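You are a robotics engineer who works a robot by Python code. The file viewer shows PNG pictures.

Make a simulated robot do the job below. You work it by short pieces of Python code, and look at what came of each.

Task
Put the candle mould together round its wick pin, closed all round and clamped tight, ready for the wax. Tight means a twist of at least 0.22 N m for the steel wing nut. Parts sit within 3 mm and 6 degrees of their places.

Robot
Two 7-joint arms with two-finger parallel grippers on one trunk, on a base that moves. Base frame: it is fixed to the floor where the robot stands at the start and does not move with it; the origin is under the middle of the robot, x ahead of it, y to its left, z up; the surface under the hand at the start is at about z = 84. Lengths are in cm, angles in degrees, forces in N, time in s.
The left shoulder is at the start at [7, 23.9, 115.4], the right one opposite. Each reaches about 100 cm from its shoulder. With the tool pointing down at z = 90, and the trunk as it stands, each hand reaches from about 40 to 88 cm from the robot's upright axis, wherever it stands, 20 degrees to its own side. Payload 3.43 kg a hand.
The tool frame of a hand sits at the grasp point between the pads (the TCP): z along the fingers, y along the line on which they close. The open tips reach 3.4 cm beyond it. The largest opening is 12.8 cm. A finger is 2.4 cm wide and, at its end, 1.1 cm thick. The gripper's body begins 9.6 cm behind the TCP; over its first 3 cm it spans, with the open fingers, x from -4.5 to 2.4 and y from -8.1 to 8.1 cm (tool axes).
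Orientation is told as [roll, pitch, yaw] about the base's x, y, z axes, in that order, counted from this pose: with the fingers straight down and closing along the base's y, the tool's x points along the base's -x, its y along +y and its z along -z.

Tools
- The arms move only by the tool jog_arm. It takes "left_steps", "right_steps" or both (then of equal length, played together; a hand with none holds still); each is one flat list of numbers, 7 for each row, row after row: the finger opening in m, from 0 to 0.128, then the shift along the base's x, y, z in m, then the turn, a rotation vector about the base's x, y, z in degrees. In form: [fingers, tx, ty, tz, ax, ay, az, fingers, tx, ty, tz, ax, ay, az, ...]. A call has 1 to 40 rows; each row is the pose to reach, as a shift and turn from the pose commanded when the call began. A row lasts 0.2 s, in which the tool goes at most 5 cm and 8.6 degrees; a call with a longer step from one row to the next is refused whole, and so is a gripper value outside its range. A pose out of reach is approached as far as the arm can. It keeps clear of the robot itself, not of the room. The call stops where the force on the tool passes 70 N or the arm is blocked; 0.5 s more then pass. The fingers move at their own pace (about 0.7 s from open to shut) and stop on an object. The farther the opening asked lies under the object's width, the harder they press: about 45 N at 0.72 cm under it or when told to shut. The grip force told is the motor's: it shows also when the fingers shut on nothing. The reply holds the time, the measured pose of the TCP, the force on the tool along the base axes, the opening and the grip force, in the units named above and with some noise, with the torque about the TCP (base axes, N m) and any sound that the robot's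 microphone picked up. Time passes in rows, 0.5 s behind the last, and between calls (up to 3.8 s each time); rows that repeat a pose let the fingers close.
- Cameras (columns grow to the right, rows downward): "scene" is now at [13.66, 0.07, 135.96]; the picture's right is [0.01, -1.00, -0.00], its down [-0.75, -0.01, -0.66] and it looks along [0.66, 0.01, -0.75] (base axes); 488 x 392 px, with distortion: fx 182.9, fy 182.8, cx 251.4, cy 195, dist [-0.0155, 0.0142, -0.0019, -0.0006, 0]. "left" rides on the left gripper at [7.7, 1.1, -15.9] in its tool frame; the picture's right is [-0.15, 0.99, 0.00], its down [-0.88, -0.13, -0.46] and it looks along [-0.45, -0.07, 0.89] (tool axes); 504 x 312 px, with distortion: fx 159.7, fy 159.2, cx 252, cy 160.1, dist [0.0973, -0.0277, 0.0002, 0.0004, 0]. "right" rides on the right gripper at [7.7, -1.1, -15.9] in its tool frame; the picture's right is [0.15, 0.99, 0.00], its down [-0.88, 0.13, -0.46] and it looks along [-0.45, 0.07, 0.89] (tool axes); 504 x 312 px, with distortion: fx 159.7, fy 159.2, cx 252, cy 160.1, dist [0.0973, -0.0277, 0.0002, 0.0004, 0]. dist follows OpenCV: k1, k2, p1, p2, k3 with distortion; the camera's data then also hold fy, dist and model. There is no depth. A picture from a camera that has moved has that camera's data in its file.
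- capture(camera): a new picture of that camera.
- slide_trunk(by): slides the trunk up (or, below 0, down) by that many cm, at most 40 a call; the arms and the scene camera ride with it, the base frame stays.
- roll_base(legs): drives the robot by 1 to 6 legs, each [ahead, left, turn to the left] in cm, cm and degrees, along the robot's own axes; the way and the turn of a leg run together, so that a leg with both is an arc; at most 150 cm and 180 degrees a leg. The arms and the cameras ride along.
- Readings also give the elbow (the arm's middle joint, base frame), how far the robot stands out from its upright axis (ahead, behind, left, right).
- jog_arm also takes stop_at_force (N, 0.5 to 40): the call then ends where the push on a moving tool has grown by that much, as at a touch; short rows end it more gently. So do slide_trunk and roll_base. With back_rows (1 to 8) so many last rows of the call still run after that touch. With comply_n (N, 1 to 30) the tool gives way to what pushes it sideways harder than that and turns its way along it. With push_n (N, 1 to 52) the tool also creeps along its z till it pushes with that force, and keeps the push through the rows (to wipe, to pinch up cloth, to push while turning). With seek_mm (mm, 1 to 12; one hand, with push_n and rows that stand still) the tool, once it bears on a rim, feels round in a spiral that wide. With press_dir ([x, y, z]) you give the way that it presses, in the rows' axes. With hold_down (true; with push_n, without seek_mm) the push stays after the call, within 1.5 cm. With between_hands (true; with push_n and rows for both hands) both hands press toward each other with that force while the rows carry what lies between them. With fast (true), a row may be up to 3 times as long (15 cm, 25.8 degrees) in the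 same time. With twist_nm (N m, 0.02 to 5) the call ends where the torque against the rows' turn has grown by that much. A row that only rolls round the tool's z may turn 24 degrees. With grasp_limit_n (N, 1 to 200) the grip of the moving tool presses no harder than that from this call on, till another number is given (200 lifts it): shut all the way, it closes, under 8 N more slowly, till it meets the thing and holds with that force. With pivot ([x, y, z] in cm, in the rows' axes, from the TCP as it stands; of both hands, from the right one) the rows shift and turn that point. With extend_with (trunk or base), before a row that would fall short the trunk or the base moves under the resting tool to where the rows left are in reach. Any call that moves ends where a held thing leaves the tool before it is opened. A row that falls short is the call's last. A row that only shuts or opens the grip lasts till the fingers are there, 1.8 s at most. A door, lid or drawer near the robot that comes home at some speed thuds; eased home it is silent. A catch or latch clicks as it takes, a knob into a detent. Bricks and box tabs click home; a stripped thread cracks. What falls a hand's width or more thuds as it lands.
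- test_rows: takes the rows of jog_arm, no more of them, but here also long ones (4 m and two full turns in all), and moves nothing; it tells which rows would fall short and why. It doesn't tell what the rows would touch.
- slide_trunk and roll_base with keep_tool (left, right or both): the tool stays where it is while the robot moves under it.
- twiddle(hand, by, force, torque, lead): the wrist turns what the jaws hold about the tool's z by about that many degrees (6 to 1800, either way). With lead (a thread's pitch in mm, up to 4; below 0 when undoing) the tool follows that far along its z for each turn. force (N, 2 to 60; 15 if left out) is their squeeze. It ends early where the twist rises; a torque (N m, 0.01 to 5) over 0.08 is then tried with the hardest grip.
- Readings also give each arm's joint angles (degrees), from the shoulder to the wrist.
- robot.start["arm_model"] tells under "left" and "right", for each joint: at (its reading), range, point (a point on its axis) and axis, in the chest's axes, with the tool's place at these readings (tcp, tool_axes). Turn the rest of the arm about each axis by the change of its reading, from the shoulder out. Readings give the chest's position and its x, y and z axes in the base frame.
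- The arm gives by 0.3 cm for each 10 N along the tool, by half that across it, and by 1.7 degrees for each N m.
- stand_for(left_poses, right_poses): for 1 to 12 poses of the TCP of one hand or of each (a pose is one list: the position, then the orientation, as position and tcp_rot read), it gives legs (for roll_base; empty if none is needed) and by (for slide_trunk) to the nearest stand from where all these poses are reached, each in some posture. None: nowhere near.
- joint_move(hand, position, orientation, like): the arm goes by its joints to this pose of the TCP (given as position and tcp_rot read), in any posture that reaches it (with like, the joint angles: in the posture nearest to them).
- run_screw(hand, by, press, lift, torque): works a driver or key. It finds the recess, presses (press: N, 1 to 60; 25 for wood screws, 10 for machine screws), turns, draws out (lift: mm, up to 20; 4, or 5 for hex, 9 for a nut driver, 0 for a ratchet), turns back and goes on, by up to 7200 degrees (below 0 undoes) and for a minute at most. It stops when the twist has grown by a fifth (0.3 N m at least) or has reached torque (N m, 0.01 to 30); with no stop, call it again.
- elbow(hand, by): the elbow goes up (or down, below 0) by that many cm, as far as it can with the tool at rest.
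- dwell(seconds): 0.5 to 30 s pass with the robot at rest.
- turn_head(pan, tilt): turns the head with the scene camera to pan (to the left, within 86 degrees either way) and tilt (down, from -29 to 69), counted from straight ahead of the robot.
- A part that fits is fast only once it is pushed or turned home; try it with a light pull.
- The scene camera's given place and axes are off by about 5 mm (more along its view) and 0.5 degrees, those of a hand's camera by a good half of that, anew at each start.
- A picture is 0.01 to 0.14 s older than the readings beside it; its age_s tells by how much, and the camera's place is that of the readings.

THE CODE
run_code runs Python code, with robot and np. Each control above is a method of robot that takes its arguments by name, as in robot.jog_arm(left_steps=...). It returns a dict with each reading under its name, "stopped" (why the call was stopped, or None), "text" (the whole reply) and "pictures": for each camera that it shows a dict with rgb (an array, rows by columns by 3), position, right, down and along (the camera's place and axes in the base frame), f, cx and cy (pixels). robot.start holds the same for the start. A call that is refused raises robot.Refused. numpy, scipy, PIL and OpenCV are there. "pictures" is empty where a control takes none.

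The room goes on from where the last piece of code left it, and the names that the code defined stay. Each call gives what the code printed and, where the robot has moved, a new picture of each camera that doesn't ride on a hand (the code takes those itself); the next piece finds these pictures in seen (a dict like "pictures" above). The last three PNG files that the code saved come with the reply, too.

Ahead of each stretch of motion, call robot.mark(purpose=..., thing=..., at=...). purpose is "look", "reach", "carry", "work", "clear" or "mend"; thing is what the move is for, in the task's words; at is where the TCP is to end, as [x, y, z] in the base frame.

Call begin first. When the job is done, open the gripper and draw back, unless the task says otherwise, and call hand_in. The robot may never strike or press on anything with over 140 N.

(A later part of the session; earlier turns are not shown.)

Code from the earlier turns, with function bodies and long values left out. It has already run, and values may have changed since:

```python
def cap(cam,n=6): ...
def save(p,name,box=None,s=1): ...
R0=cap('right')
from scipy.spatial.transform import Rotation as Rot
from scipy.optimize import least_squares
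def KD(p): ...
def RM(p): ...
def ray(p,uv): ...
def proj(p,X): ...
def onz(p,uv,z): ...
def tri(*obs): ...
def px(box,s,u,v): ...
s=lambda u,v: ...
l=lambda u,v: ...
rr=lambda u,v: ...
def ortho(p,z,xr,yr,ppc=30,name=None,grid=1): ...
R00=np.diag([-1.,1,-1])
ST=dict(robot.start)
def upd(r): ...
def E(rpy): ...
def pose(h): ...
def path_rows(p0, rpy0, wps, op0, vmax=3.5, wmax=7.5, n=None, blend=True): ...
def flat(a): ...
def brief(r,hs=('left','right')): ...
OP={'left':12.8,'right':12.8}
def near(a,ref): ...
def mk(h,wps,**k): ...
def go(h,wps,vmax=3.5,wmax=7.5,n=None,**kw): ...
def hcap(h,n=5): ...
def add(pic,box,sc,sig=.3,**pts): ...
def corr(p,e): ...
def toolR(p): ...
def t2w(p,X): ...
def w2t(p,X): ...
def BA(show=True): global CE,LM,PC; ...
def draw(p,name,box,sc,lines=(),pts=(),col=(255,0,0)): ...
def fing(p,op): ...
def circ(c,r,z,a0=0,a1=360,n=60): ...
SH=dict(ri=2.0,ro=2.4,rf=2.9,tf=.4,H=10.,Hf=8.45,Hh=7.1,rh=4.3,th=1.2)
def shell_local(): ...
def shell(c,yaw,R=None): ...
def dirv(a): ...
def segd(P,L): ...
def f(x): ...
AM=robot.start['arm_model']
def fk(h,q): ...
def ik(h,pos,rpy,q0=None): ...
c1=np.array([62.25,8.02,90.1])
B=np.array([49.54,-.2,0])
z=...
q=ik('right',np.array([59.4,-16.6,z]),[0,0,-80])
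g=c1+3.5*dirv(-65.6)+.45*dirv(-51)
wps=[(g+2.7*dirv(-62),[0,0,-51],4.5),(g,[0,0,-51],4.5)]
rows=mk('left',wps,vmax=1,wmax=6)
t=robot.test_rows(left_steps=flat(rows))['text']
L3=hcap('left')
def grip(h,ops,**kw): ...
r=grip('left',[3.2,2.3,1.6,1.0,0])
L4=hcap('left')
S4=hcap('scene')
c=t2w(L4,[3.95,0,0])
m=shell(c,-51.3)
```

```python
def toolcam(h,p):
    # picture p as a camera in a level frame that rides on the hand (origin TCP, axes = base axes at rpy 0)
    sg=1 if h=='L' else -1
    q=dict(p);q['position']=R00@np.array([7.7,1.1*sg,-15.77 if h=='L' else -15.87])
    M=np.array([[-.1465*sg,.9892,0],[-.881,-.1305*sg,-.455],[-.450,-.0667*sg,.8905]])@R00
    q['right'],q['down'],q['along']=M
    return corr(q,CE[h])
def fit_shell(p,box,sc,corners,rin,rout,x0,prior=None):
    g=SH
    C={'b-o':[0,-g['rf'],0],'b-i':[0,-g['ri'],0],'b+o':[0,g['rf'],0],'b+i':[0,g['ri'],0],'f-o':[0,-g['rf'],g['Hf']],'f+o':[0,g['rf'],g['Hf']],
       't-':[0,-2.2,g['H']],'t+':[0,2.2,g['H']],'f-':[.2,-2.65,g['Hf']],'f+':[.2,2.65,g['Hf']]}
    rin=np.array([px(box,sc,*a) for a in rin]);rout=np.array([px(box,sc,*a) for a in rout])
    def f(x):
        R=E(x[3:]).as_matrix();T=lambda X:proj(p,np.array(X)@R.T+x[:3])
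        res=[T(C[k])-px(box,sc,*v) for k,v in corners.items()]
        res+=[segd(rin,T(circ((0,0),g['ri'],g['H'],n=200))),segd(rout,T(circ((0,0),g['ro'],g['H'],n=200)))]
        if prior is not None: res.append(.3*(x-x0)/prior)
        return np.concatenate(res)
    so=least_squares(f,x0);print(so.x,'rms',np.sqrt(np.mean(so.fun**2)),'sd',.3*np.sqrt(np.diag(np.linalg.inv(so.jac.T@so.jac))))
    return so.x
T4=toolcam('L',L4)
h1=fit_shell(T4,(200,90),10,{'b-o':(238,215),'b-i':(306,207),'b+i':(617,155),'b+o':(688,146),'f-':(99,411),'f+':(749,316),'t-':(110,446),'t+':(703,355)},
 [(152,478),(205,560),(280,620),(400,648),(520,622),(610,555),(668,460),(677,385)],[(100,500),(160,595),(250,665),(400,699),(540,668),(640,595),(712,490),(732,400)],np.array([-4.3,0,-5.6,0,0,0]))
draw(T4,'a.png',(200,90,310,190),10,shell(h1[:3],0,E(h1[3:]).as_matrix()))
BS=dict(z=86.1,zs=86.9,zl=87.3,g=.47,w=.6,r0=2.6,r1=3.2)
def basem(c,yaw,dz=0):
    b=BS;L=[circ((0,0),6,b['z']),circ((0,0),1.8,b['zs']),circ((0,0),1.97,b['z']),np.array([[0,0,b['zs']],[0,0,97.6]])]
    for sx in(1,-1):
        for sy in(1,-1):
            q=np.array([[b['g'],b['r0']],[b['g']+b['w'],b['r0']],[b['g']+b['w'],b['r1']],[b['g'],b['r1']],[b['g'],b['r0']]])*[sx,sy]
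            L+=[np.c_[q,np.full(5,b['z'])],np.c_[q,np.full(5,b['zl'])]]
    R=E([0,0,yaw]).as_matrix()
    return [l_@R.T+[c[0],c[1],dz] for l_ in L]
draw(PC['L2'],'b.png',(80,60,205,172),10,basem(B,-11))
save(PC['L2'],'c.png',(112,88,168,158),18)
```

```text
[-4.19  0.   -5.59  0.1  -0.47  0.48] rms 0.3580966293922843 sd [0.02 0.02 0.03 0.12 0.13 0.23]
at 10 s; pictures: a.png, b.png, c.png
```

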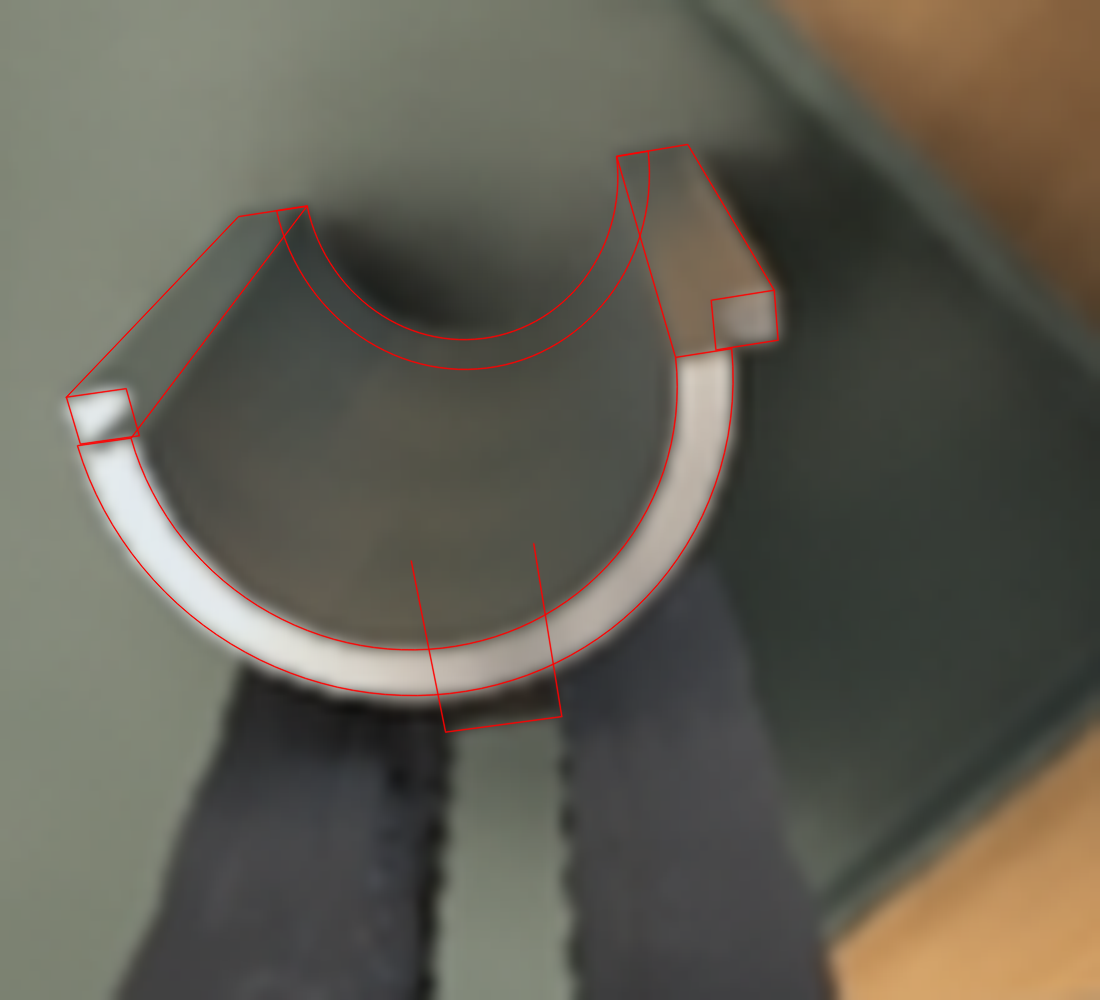

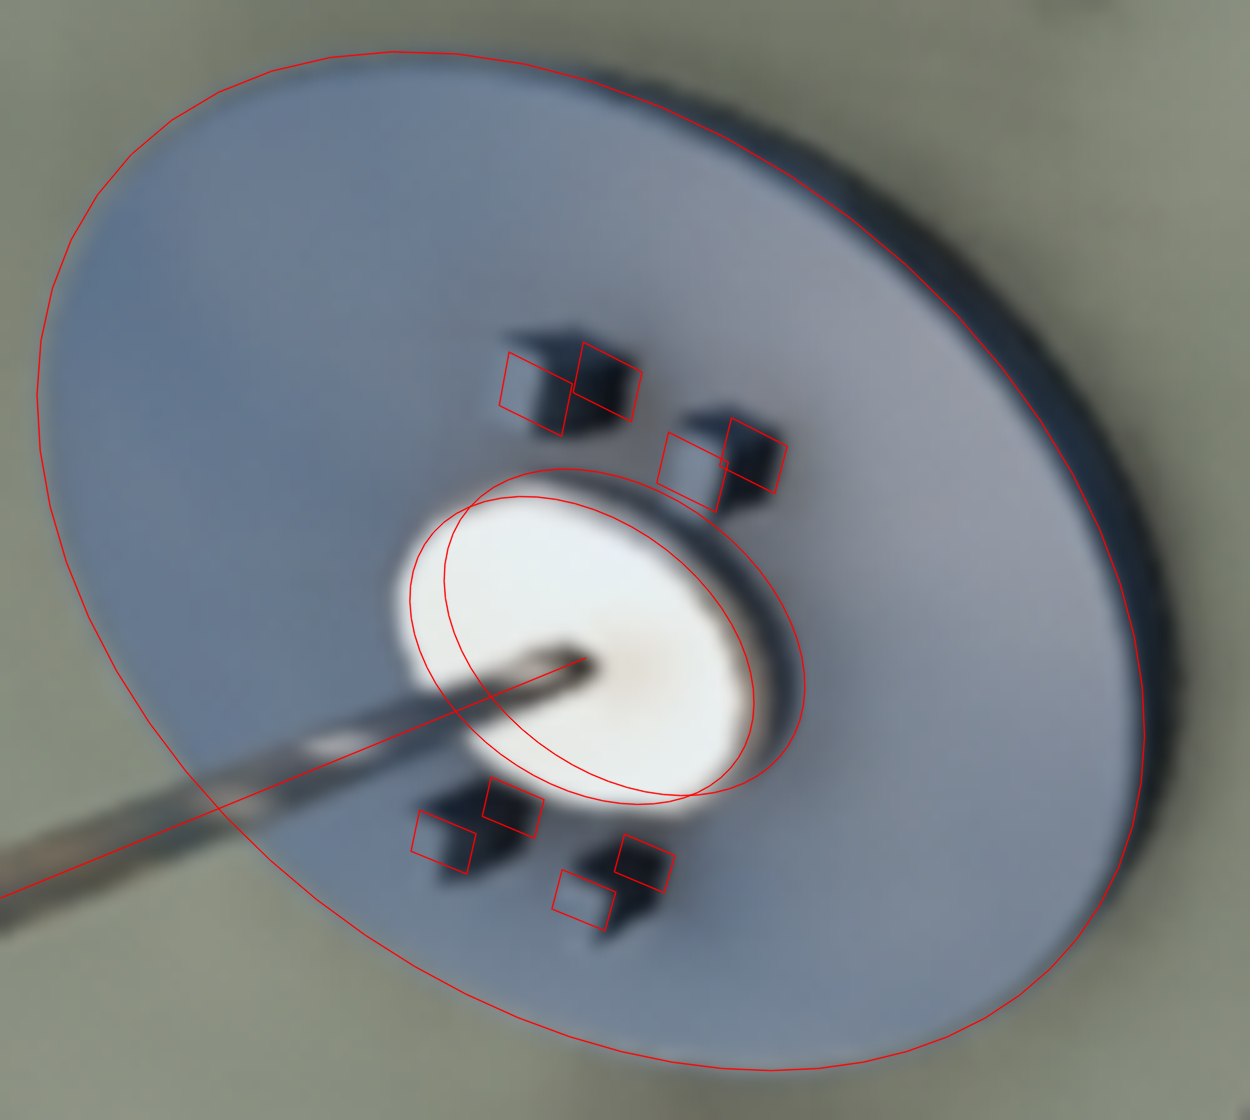

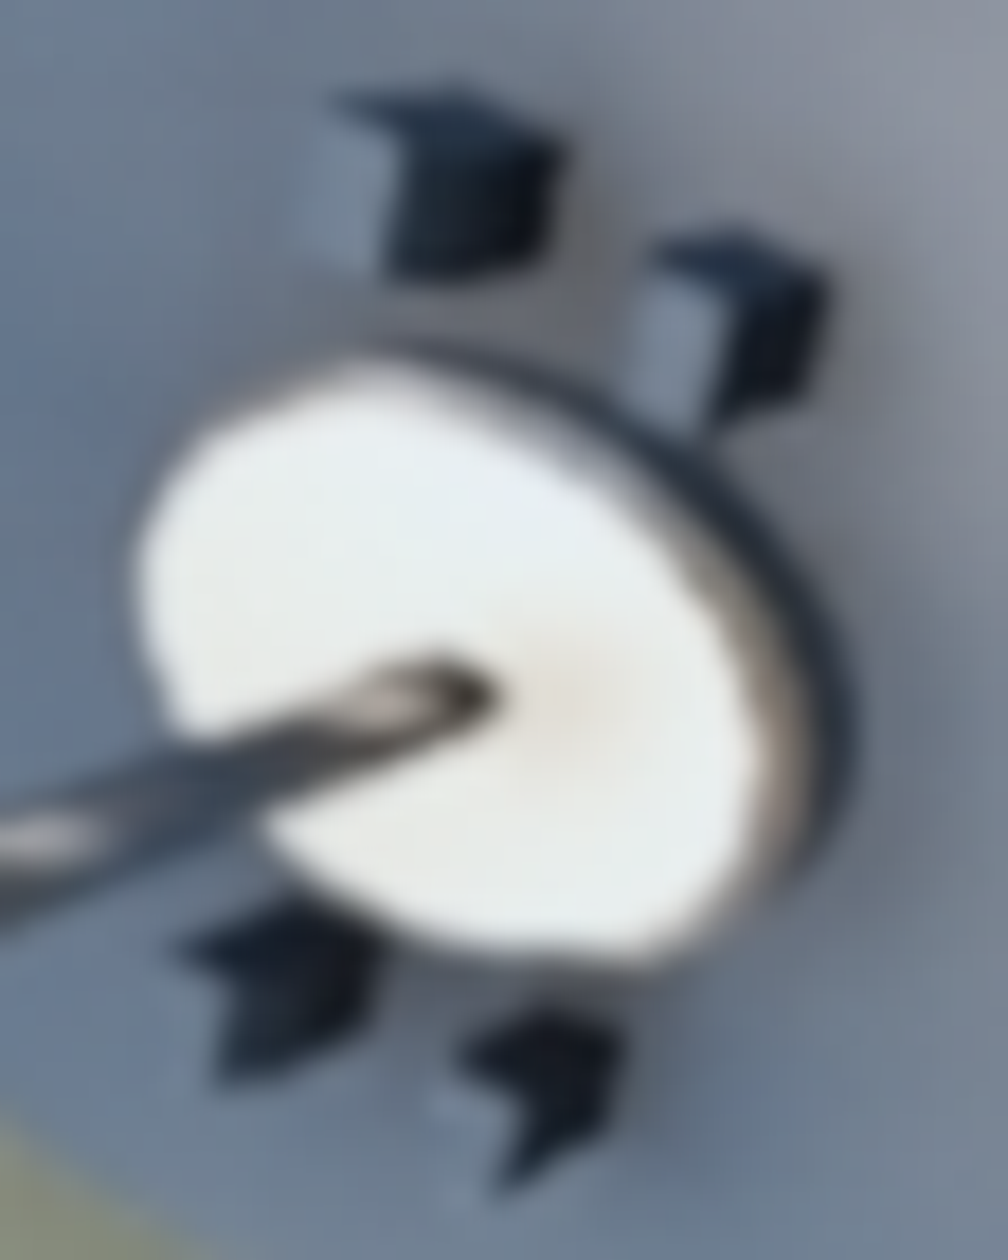

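```python
BS.update(z=86.2,zs=87.1,zl=87.4,r0=2.55,r1=3.3)
tg=B+(4.19+.15)*dirv(-11.3)+[0,0,93.6]
p0,o0=pose('left')
wps=[(p0+[-.3,-.2,3.2],[0,0,-48],0),(tg+3.5*dirv(0)+[0,0,.8],[0,0,-16],0),(tg,[0,0,-11.3],0)]
t=robot.test_rows(left_steps=flat(mk('left',wps,vmax=2)))['text'];print(t);assert t.startswith('every')
robot.mark(purpose='carry',thing='first half of the mould',at=list(tg-[0,0,1.8]))
r=go('left',wps,vmax=2)
L5=hcap('left');S5=hcap('scene')
T5=toolcam('L',L5)
def w2h(p,X): return (np.array(X)-p['tcp'])@E(p['rpy']).as_matrix()
def h2w(p,X): return np.array(X)@E(p['rpy']).as_matrix().T+p['tcp']
draw(T5,'a.png',(190,60,310,180),9,shell(h1[:3],0,E(h1[3:]).as_matrix())+[w2h(L5,l_) for l_ in basem(B,-11)])
save(L5,'b.png',(190,60,310,180),9)
print(w2t(L5,L5['position']))
```

```text
every row is in reach
t 12.4 stopped: None
left [53.61, -0.97, 93.5] [0.2, -0.2, -11.4] F [0.7, 0.1, -1.6] M [-0.02, -0.02, 0.01] op 1.35 g 45.2 q [89.4, 16.1, -86.2, 104.9, -90.1, 93.6, -102.5]
  > left joints allow a turn about the tool's z of: [60.0, -270.0]
[  7.81   1.11 -15.82]
at 12 s; pictures: scene, a.png, b.png
```

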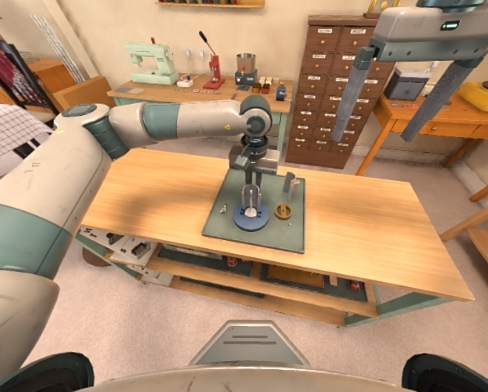

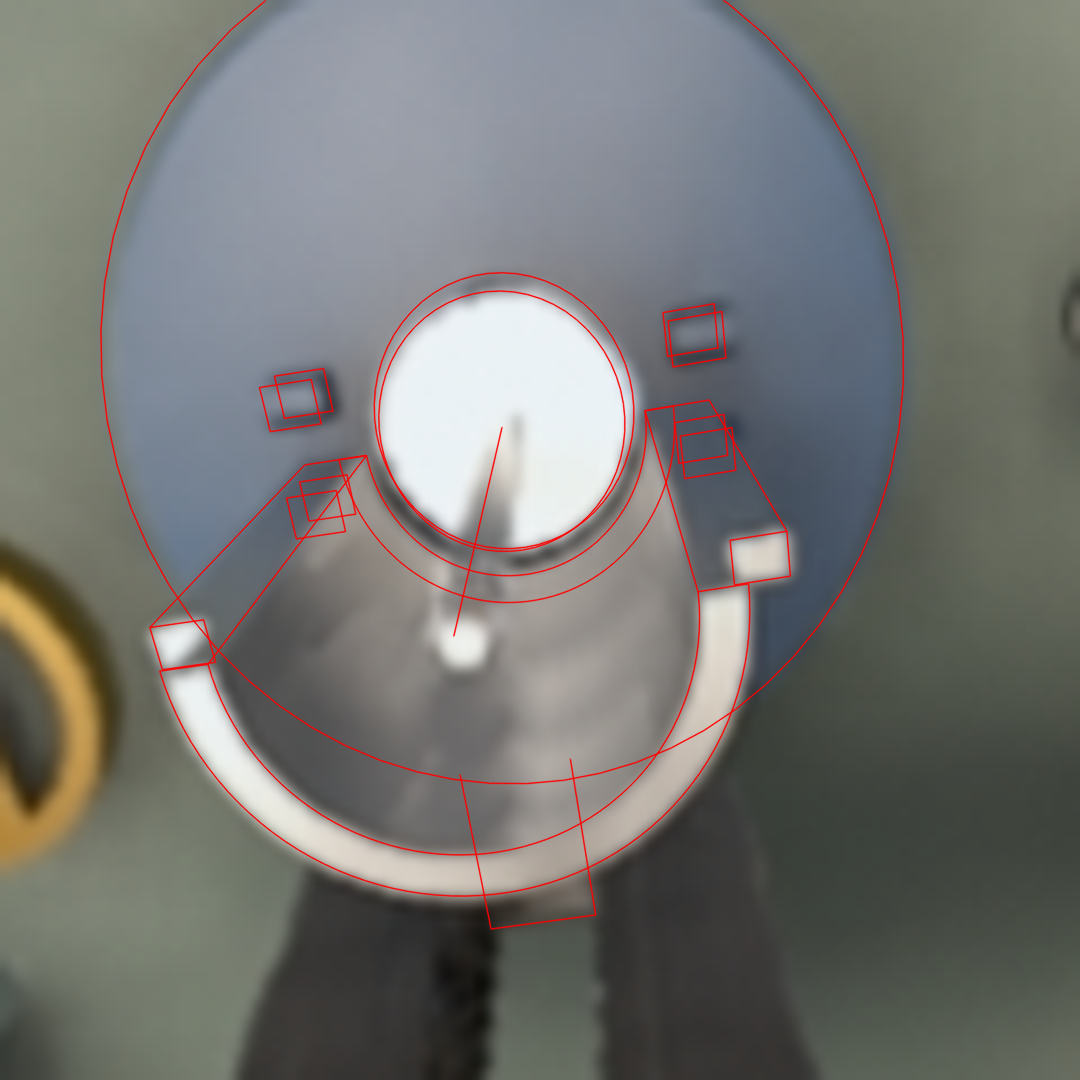

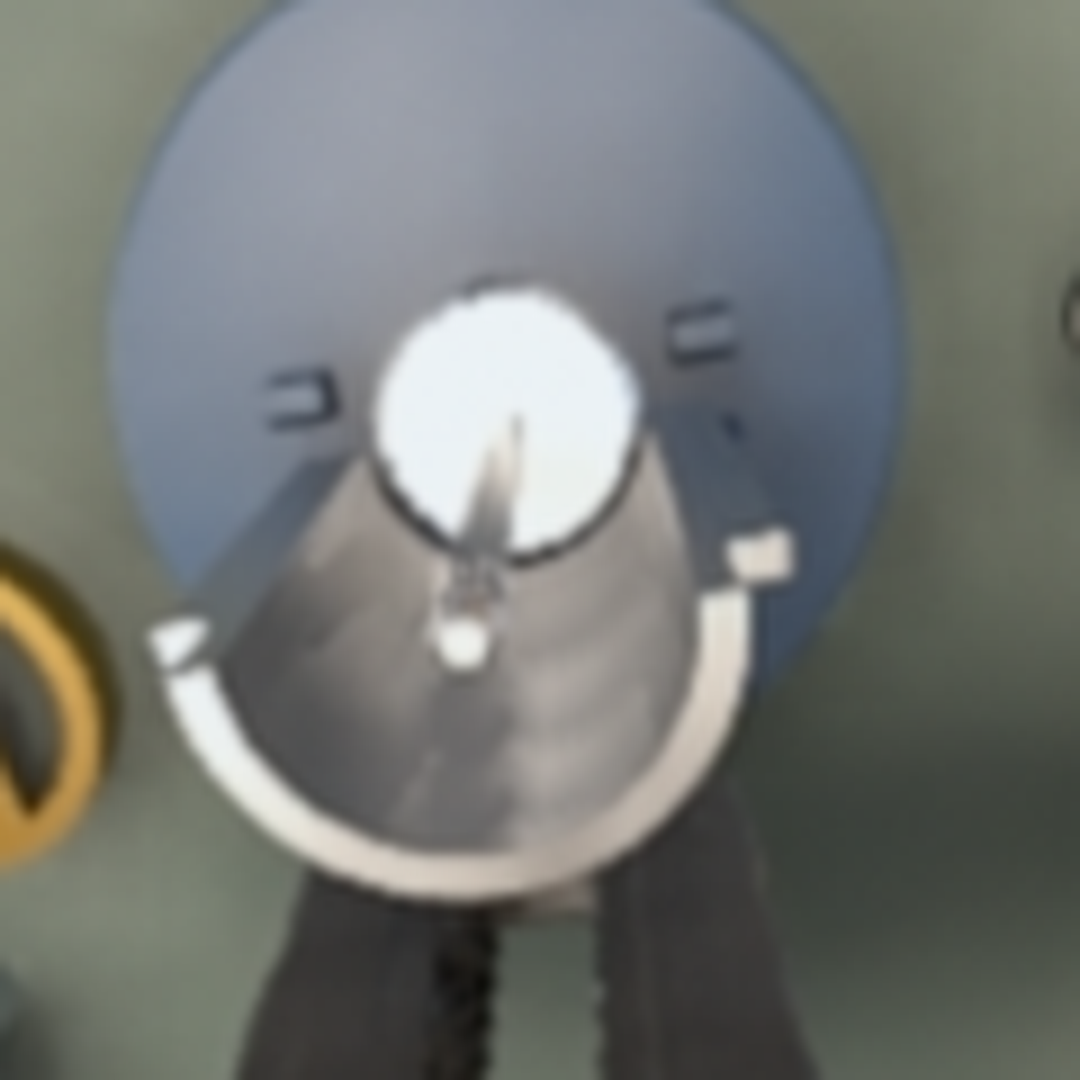

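```python
def wcam(h,p):
    T=toolcam(h,p);R=E(p['rpy']).as_matrix();q=dict(T)
    q['position']=h2w(p,T['position'])
    for k in['right','down','along']:q[k]=R@T[k]
    return q
for W in(wcam('L',L5),corr(L5,CE['L'])):
    c2w=lambda X:W['position']+((np.array(X)-T5['position'])@RM(T5).T)@RM(W)
    sp=onz(W,px((190,60),9,508,420),87.1);pt=onz(W,px((190,60),9,462,642),97.6)
    a=onz(W,px((190,60),9,296,401),87.4);b=onz(W,px((190,60),9,702,331),87.4)
    Rh=E(h1[3:]).as_matrix()
    bot=c2w(h1[:3]);top=c2w(h1[:3]+Rh@[0,0,10]);hd=c2w(h1[:3]+Rh@[1,0,0])-bot
    print('spigot',sp,'pin',pt,'lug yaw',np.degrees(np.arctan2(*(b-a)[[1,0]]))-90,'shell',bot,top,np.degrees(np.arctan2(hd[1],hd[0])))
```

```text
spigot [49.48 -0.08 87.1 ] pin [49.61 -0.15 97.6 ] lug yaw -10.541300034317786 shell [49.53 -0.12 87.9 ] [49.4  -0.15 97.9 ] -10.919070290660624
spigot [49.41 -0.09 87.1 ] pin [49.54 -0.15 97.6 ] lug yaw -10.467119648414823 shell [49.44 -0.13 87.96] [49.31 -0.14 97.96] -10.854235848008138
at 12 s; pictures: none, as the robot has not moved
```

```python
def rel(h,steps,op=None,**kw):
    op=OP[h] if op is None else op
    rows=[np.r_[op/100,np.array(s_[:3])/100,(list(s_[3:]) or [0,0,0])] for s_ in steps]
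    r=upd(robot.jog_arm(**{h+'_steps':flat(rows)},**kw));OP[h]=op;brief(r,[h]);return r
steps=[[0,.03,-z,.1,.8,.3] for z in(.2,.5,.8,1.1,1.35,1.55,1.7,1.85,2.0,2.1)]
r=rel('left',steps,pivot=[-4.1,.83,-5.6],stop_at_force=5)
L6=hcap('left');S6=hcap('scene')
T6=toolcam('L',L6)
draw(T6,'a.png',(190,60,310,180),9,shell(h1[:3],0,E(h1[3:]).as_matrix())+[w2h(L6,l_) for l_ in basem([49.48,-.08],-10.6)])
save(L6,'b.png',(190,60,310,180),9)
save(S6,'c.png',(225,175,285,240),16)
print(w2t(L6,L6['position']))
```

```text
t 15.0 stopped: stopped in row 10 (left hand): the force on the tool changed by as much as was asked; the commanded pose now lies on the row's line, as far along as the tool got
left [53.62, -0.96, 91.77] [-0.1, 0.7, -10.9] F [0.3, -0.3, -0.1] M [-0.03, -0.05, 0.01] op 1.35 g 44.8 q [87.9, 16.0, -87.0, 104.0, -90.9, 92.9, -103.0]
  > left joints allow a turn about the tool's z of: [60.0, -270.0]
  > stopped in row 10 (left hand): the force on the tool changed by as much as was asked; the commanded pose now lies on the row's line, as far along as the tool got
[  7.61   1.1  -15.76]
at 15 s; pictures: scene, a.png, b.png, c.png
```

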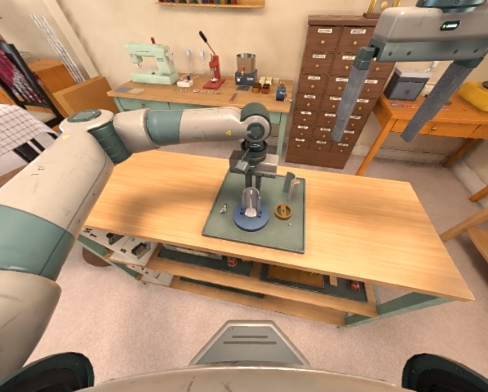

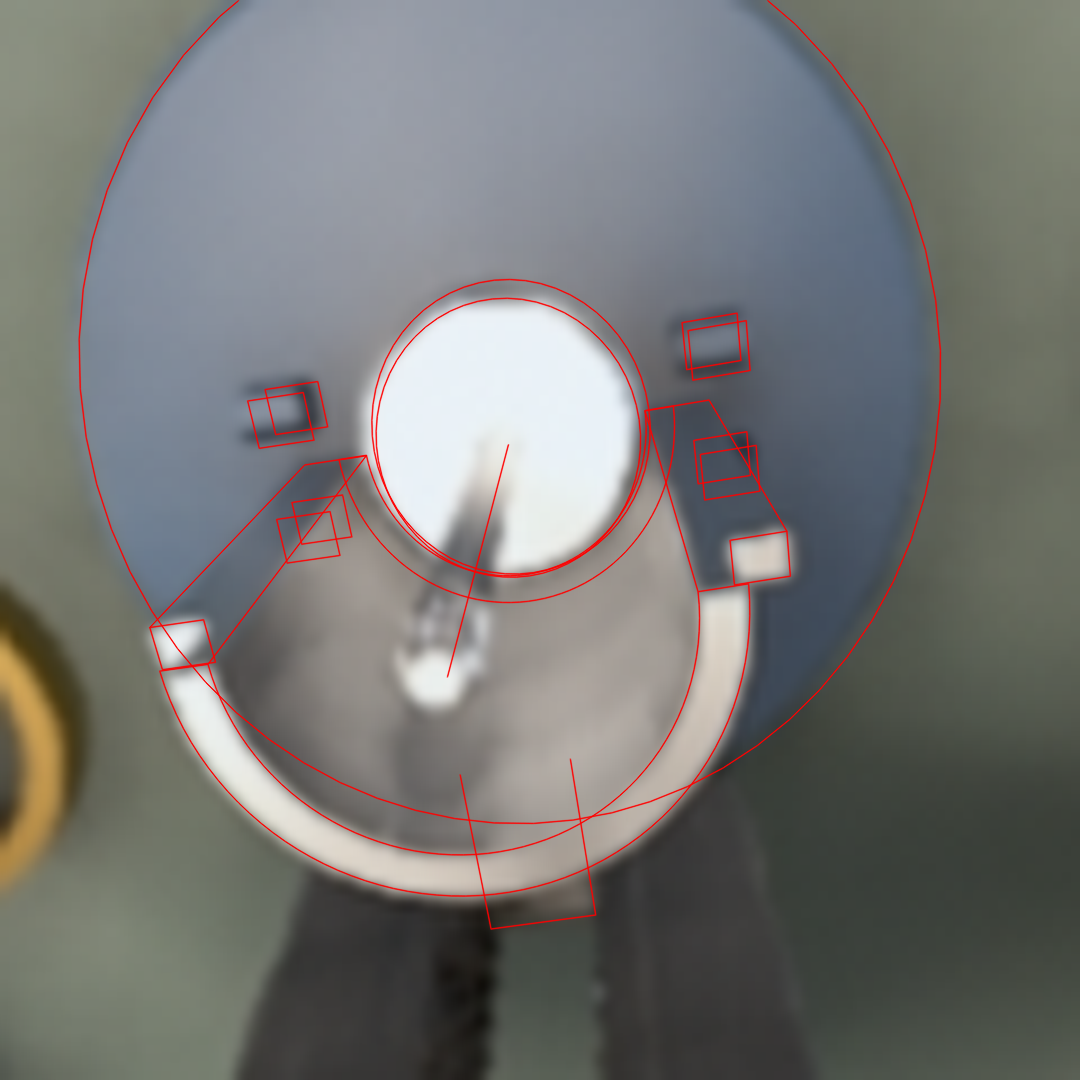

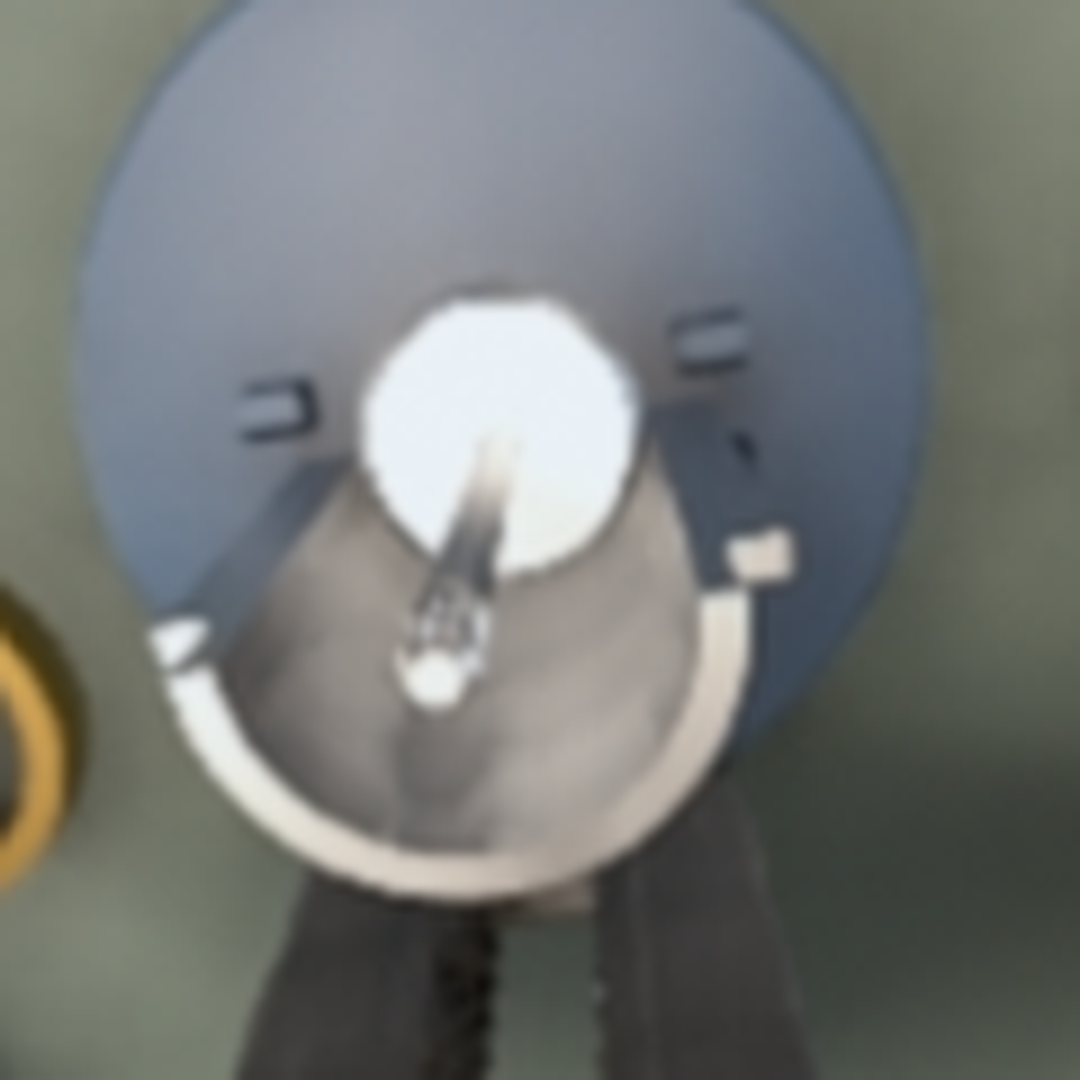

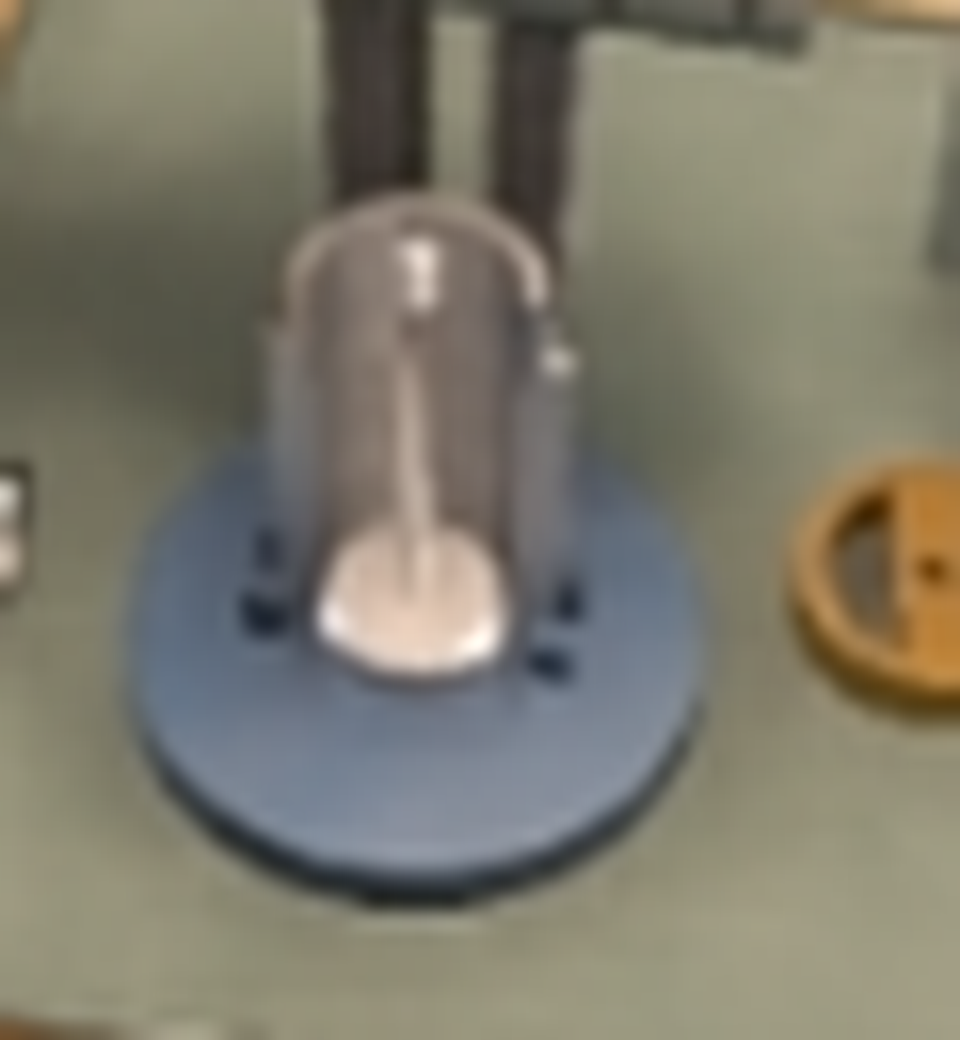

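```python
robot.mark(purpose='clear',thing='first half of the mould',at=[54.8,-1.1,98.8])
r=rel('left',[[0,0,0],[0,0,0],[.3,-.05,.6],[.8,-.15,2.5],[1.1,-.2,5],[1.2,-.2,7]],op=3.6)
c2=np.array([58.7,-12.75,0]);g2=c2+4.0*dirv(-80)
rr_=mk('right',[(g2+[0,0,100.5],[0,0,-80],4.5)])
ll_=mk('left',[([55.5,6,101],[0,0,-8],5.6),([55,22,101],[0,0,0],5.6)],n=len(rr_))
t=robot.test_rows(left_steps=flat(ll_),right_steps=flat(rr_))['text'];print(t)
L7=hcap('left');save(L7,'b.png',(190,40,310,180),8)
assert t.startswith('every')
robot.mark(purpose='reach',thing='second half of the mould',at=list(g2+[0,0,90.2]))
r=upd(robot.jog_arm(left_steps=flat(ll_),right_steps=flat(rr_)));OP.update(left=5.6,right=4.5);brief(r)
R3=hcap('right');L8=hcap('left');S8=hcap('scene')
save(R3,'a.png',None,3);save(L8,'c.png',None,3)
print(w2t(R3,R3['position']))
```

```text
t 17.0 stopped: None
left [54.97, -1.29, 98.99] [0.0, 0.8, -10.9] F [-0.8, -0.4, 0.7] M [0.01, 0.02, 0.01] op 3.64 g 0.1 q [93.4, 15.0, -82.9, 100.4, -84.8, 97.3, -104.9]
  > left joints allow a turn about the tool's z of: [60.0, -280.0]
every row is in reach
t 21.3 stopped: None
left [54.98, 22.08, 100.88] [-0.1, -0.3, 0.1] F [-0.5, 0.5, -0.7] M [-0.01, -0.01, -0.01] op 5.54 g 0.0 q [94.5, 44.8, -80.8, 113.0, -82.6, 99.8, -110.9]
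right [59.05, -16.6, 100.52] [-0.4, -0.1, -80.1] F [-0.5, -0.8, 0.1] M [-0.02, 0.0, -0.02] op 4.42 g 0.1 q [108.2, 35.1, -101.8, 103.3, -75.8, 85.8, -33.8]
  > left joints allow a turn about the tool's z of: [60.0, -280.0]
  > right joints allow a turn about the tool's z of: [220.0, -140.0]
[  7.91  -1.08 -15.99]
at 21 s; pictures: scene, b.png, a.png, c.png
```

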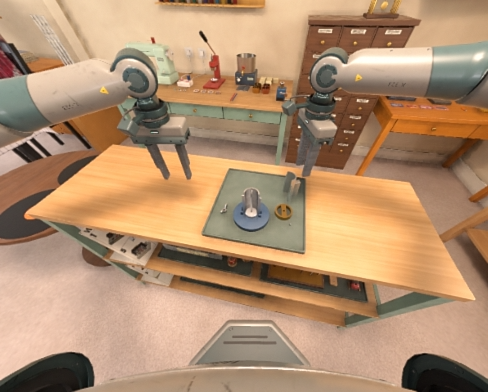

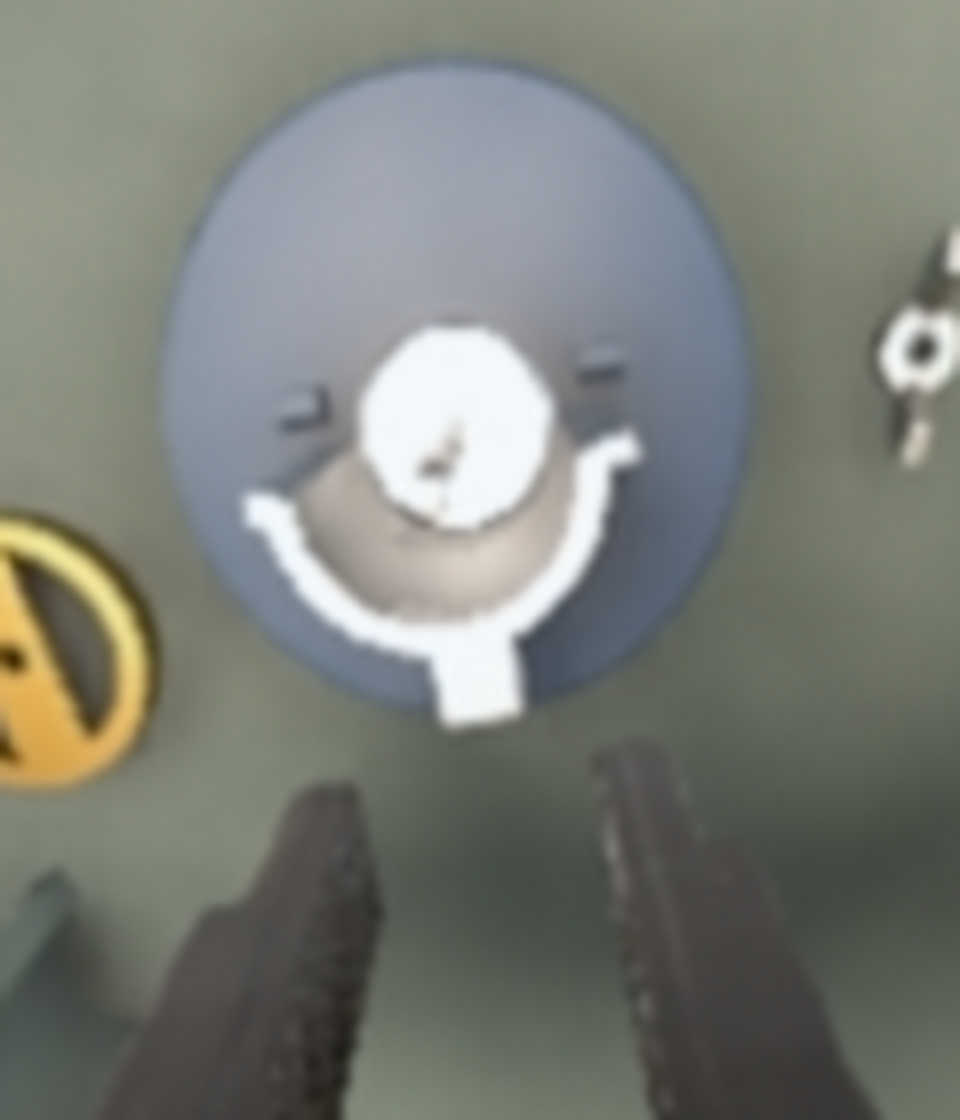

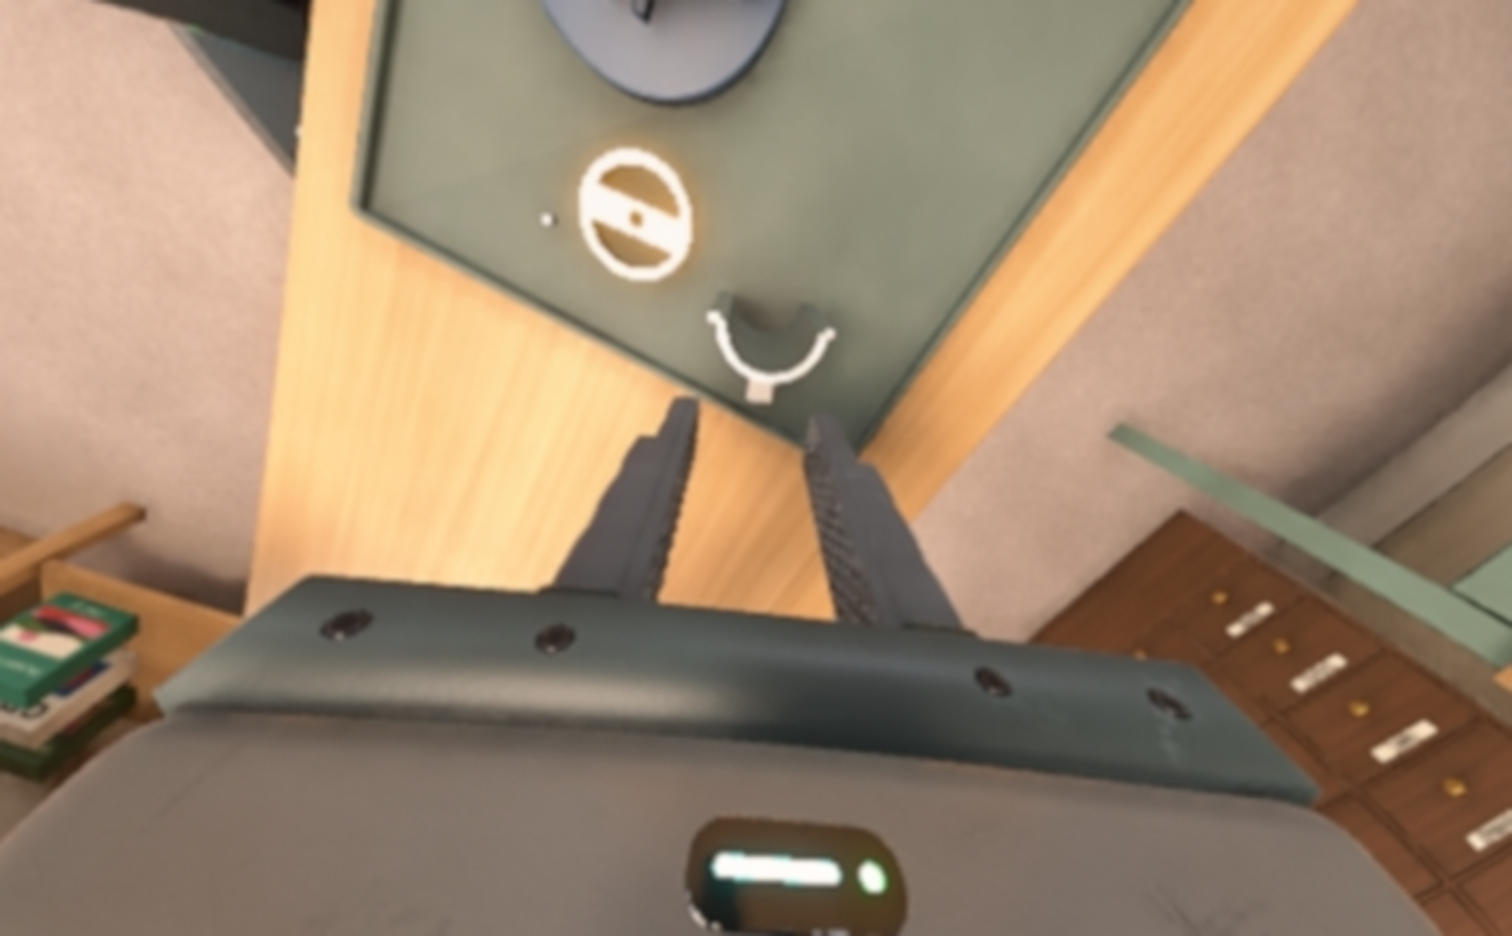

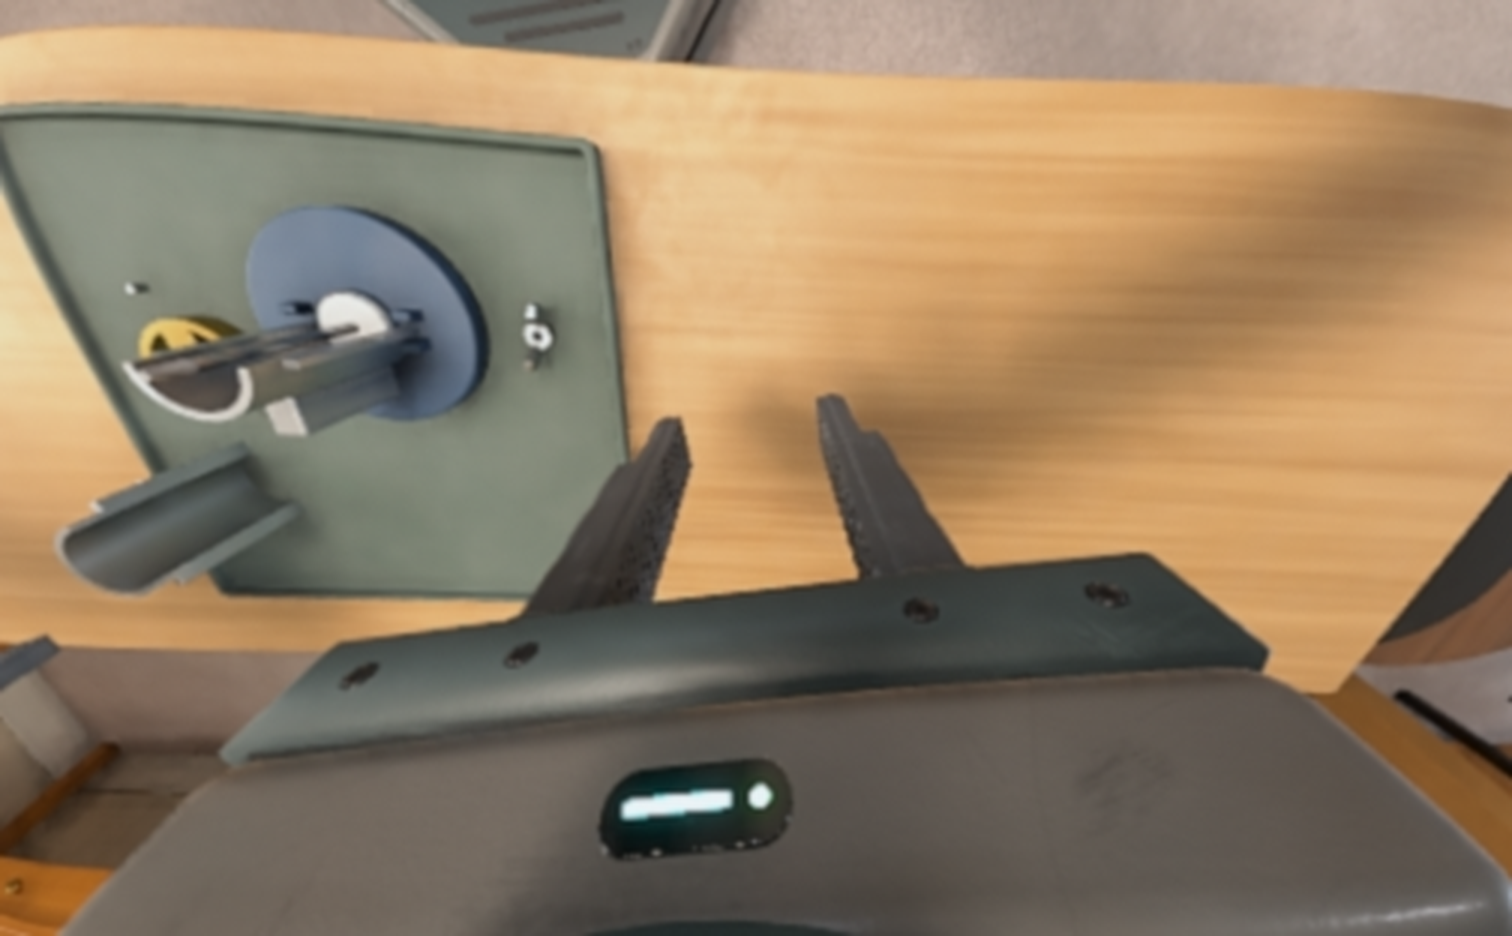

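```python
save(R3,'a.png',(170,40,310,170),9)
draw(PC['R0'],'b.png',(150,110,350,190),7,fing(R0,12.9))
save(L8,'c.png',(10,60,200,205),8)
```

```text
at 21 s; pictures: a.png, b.png, c.png
```

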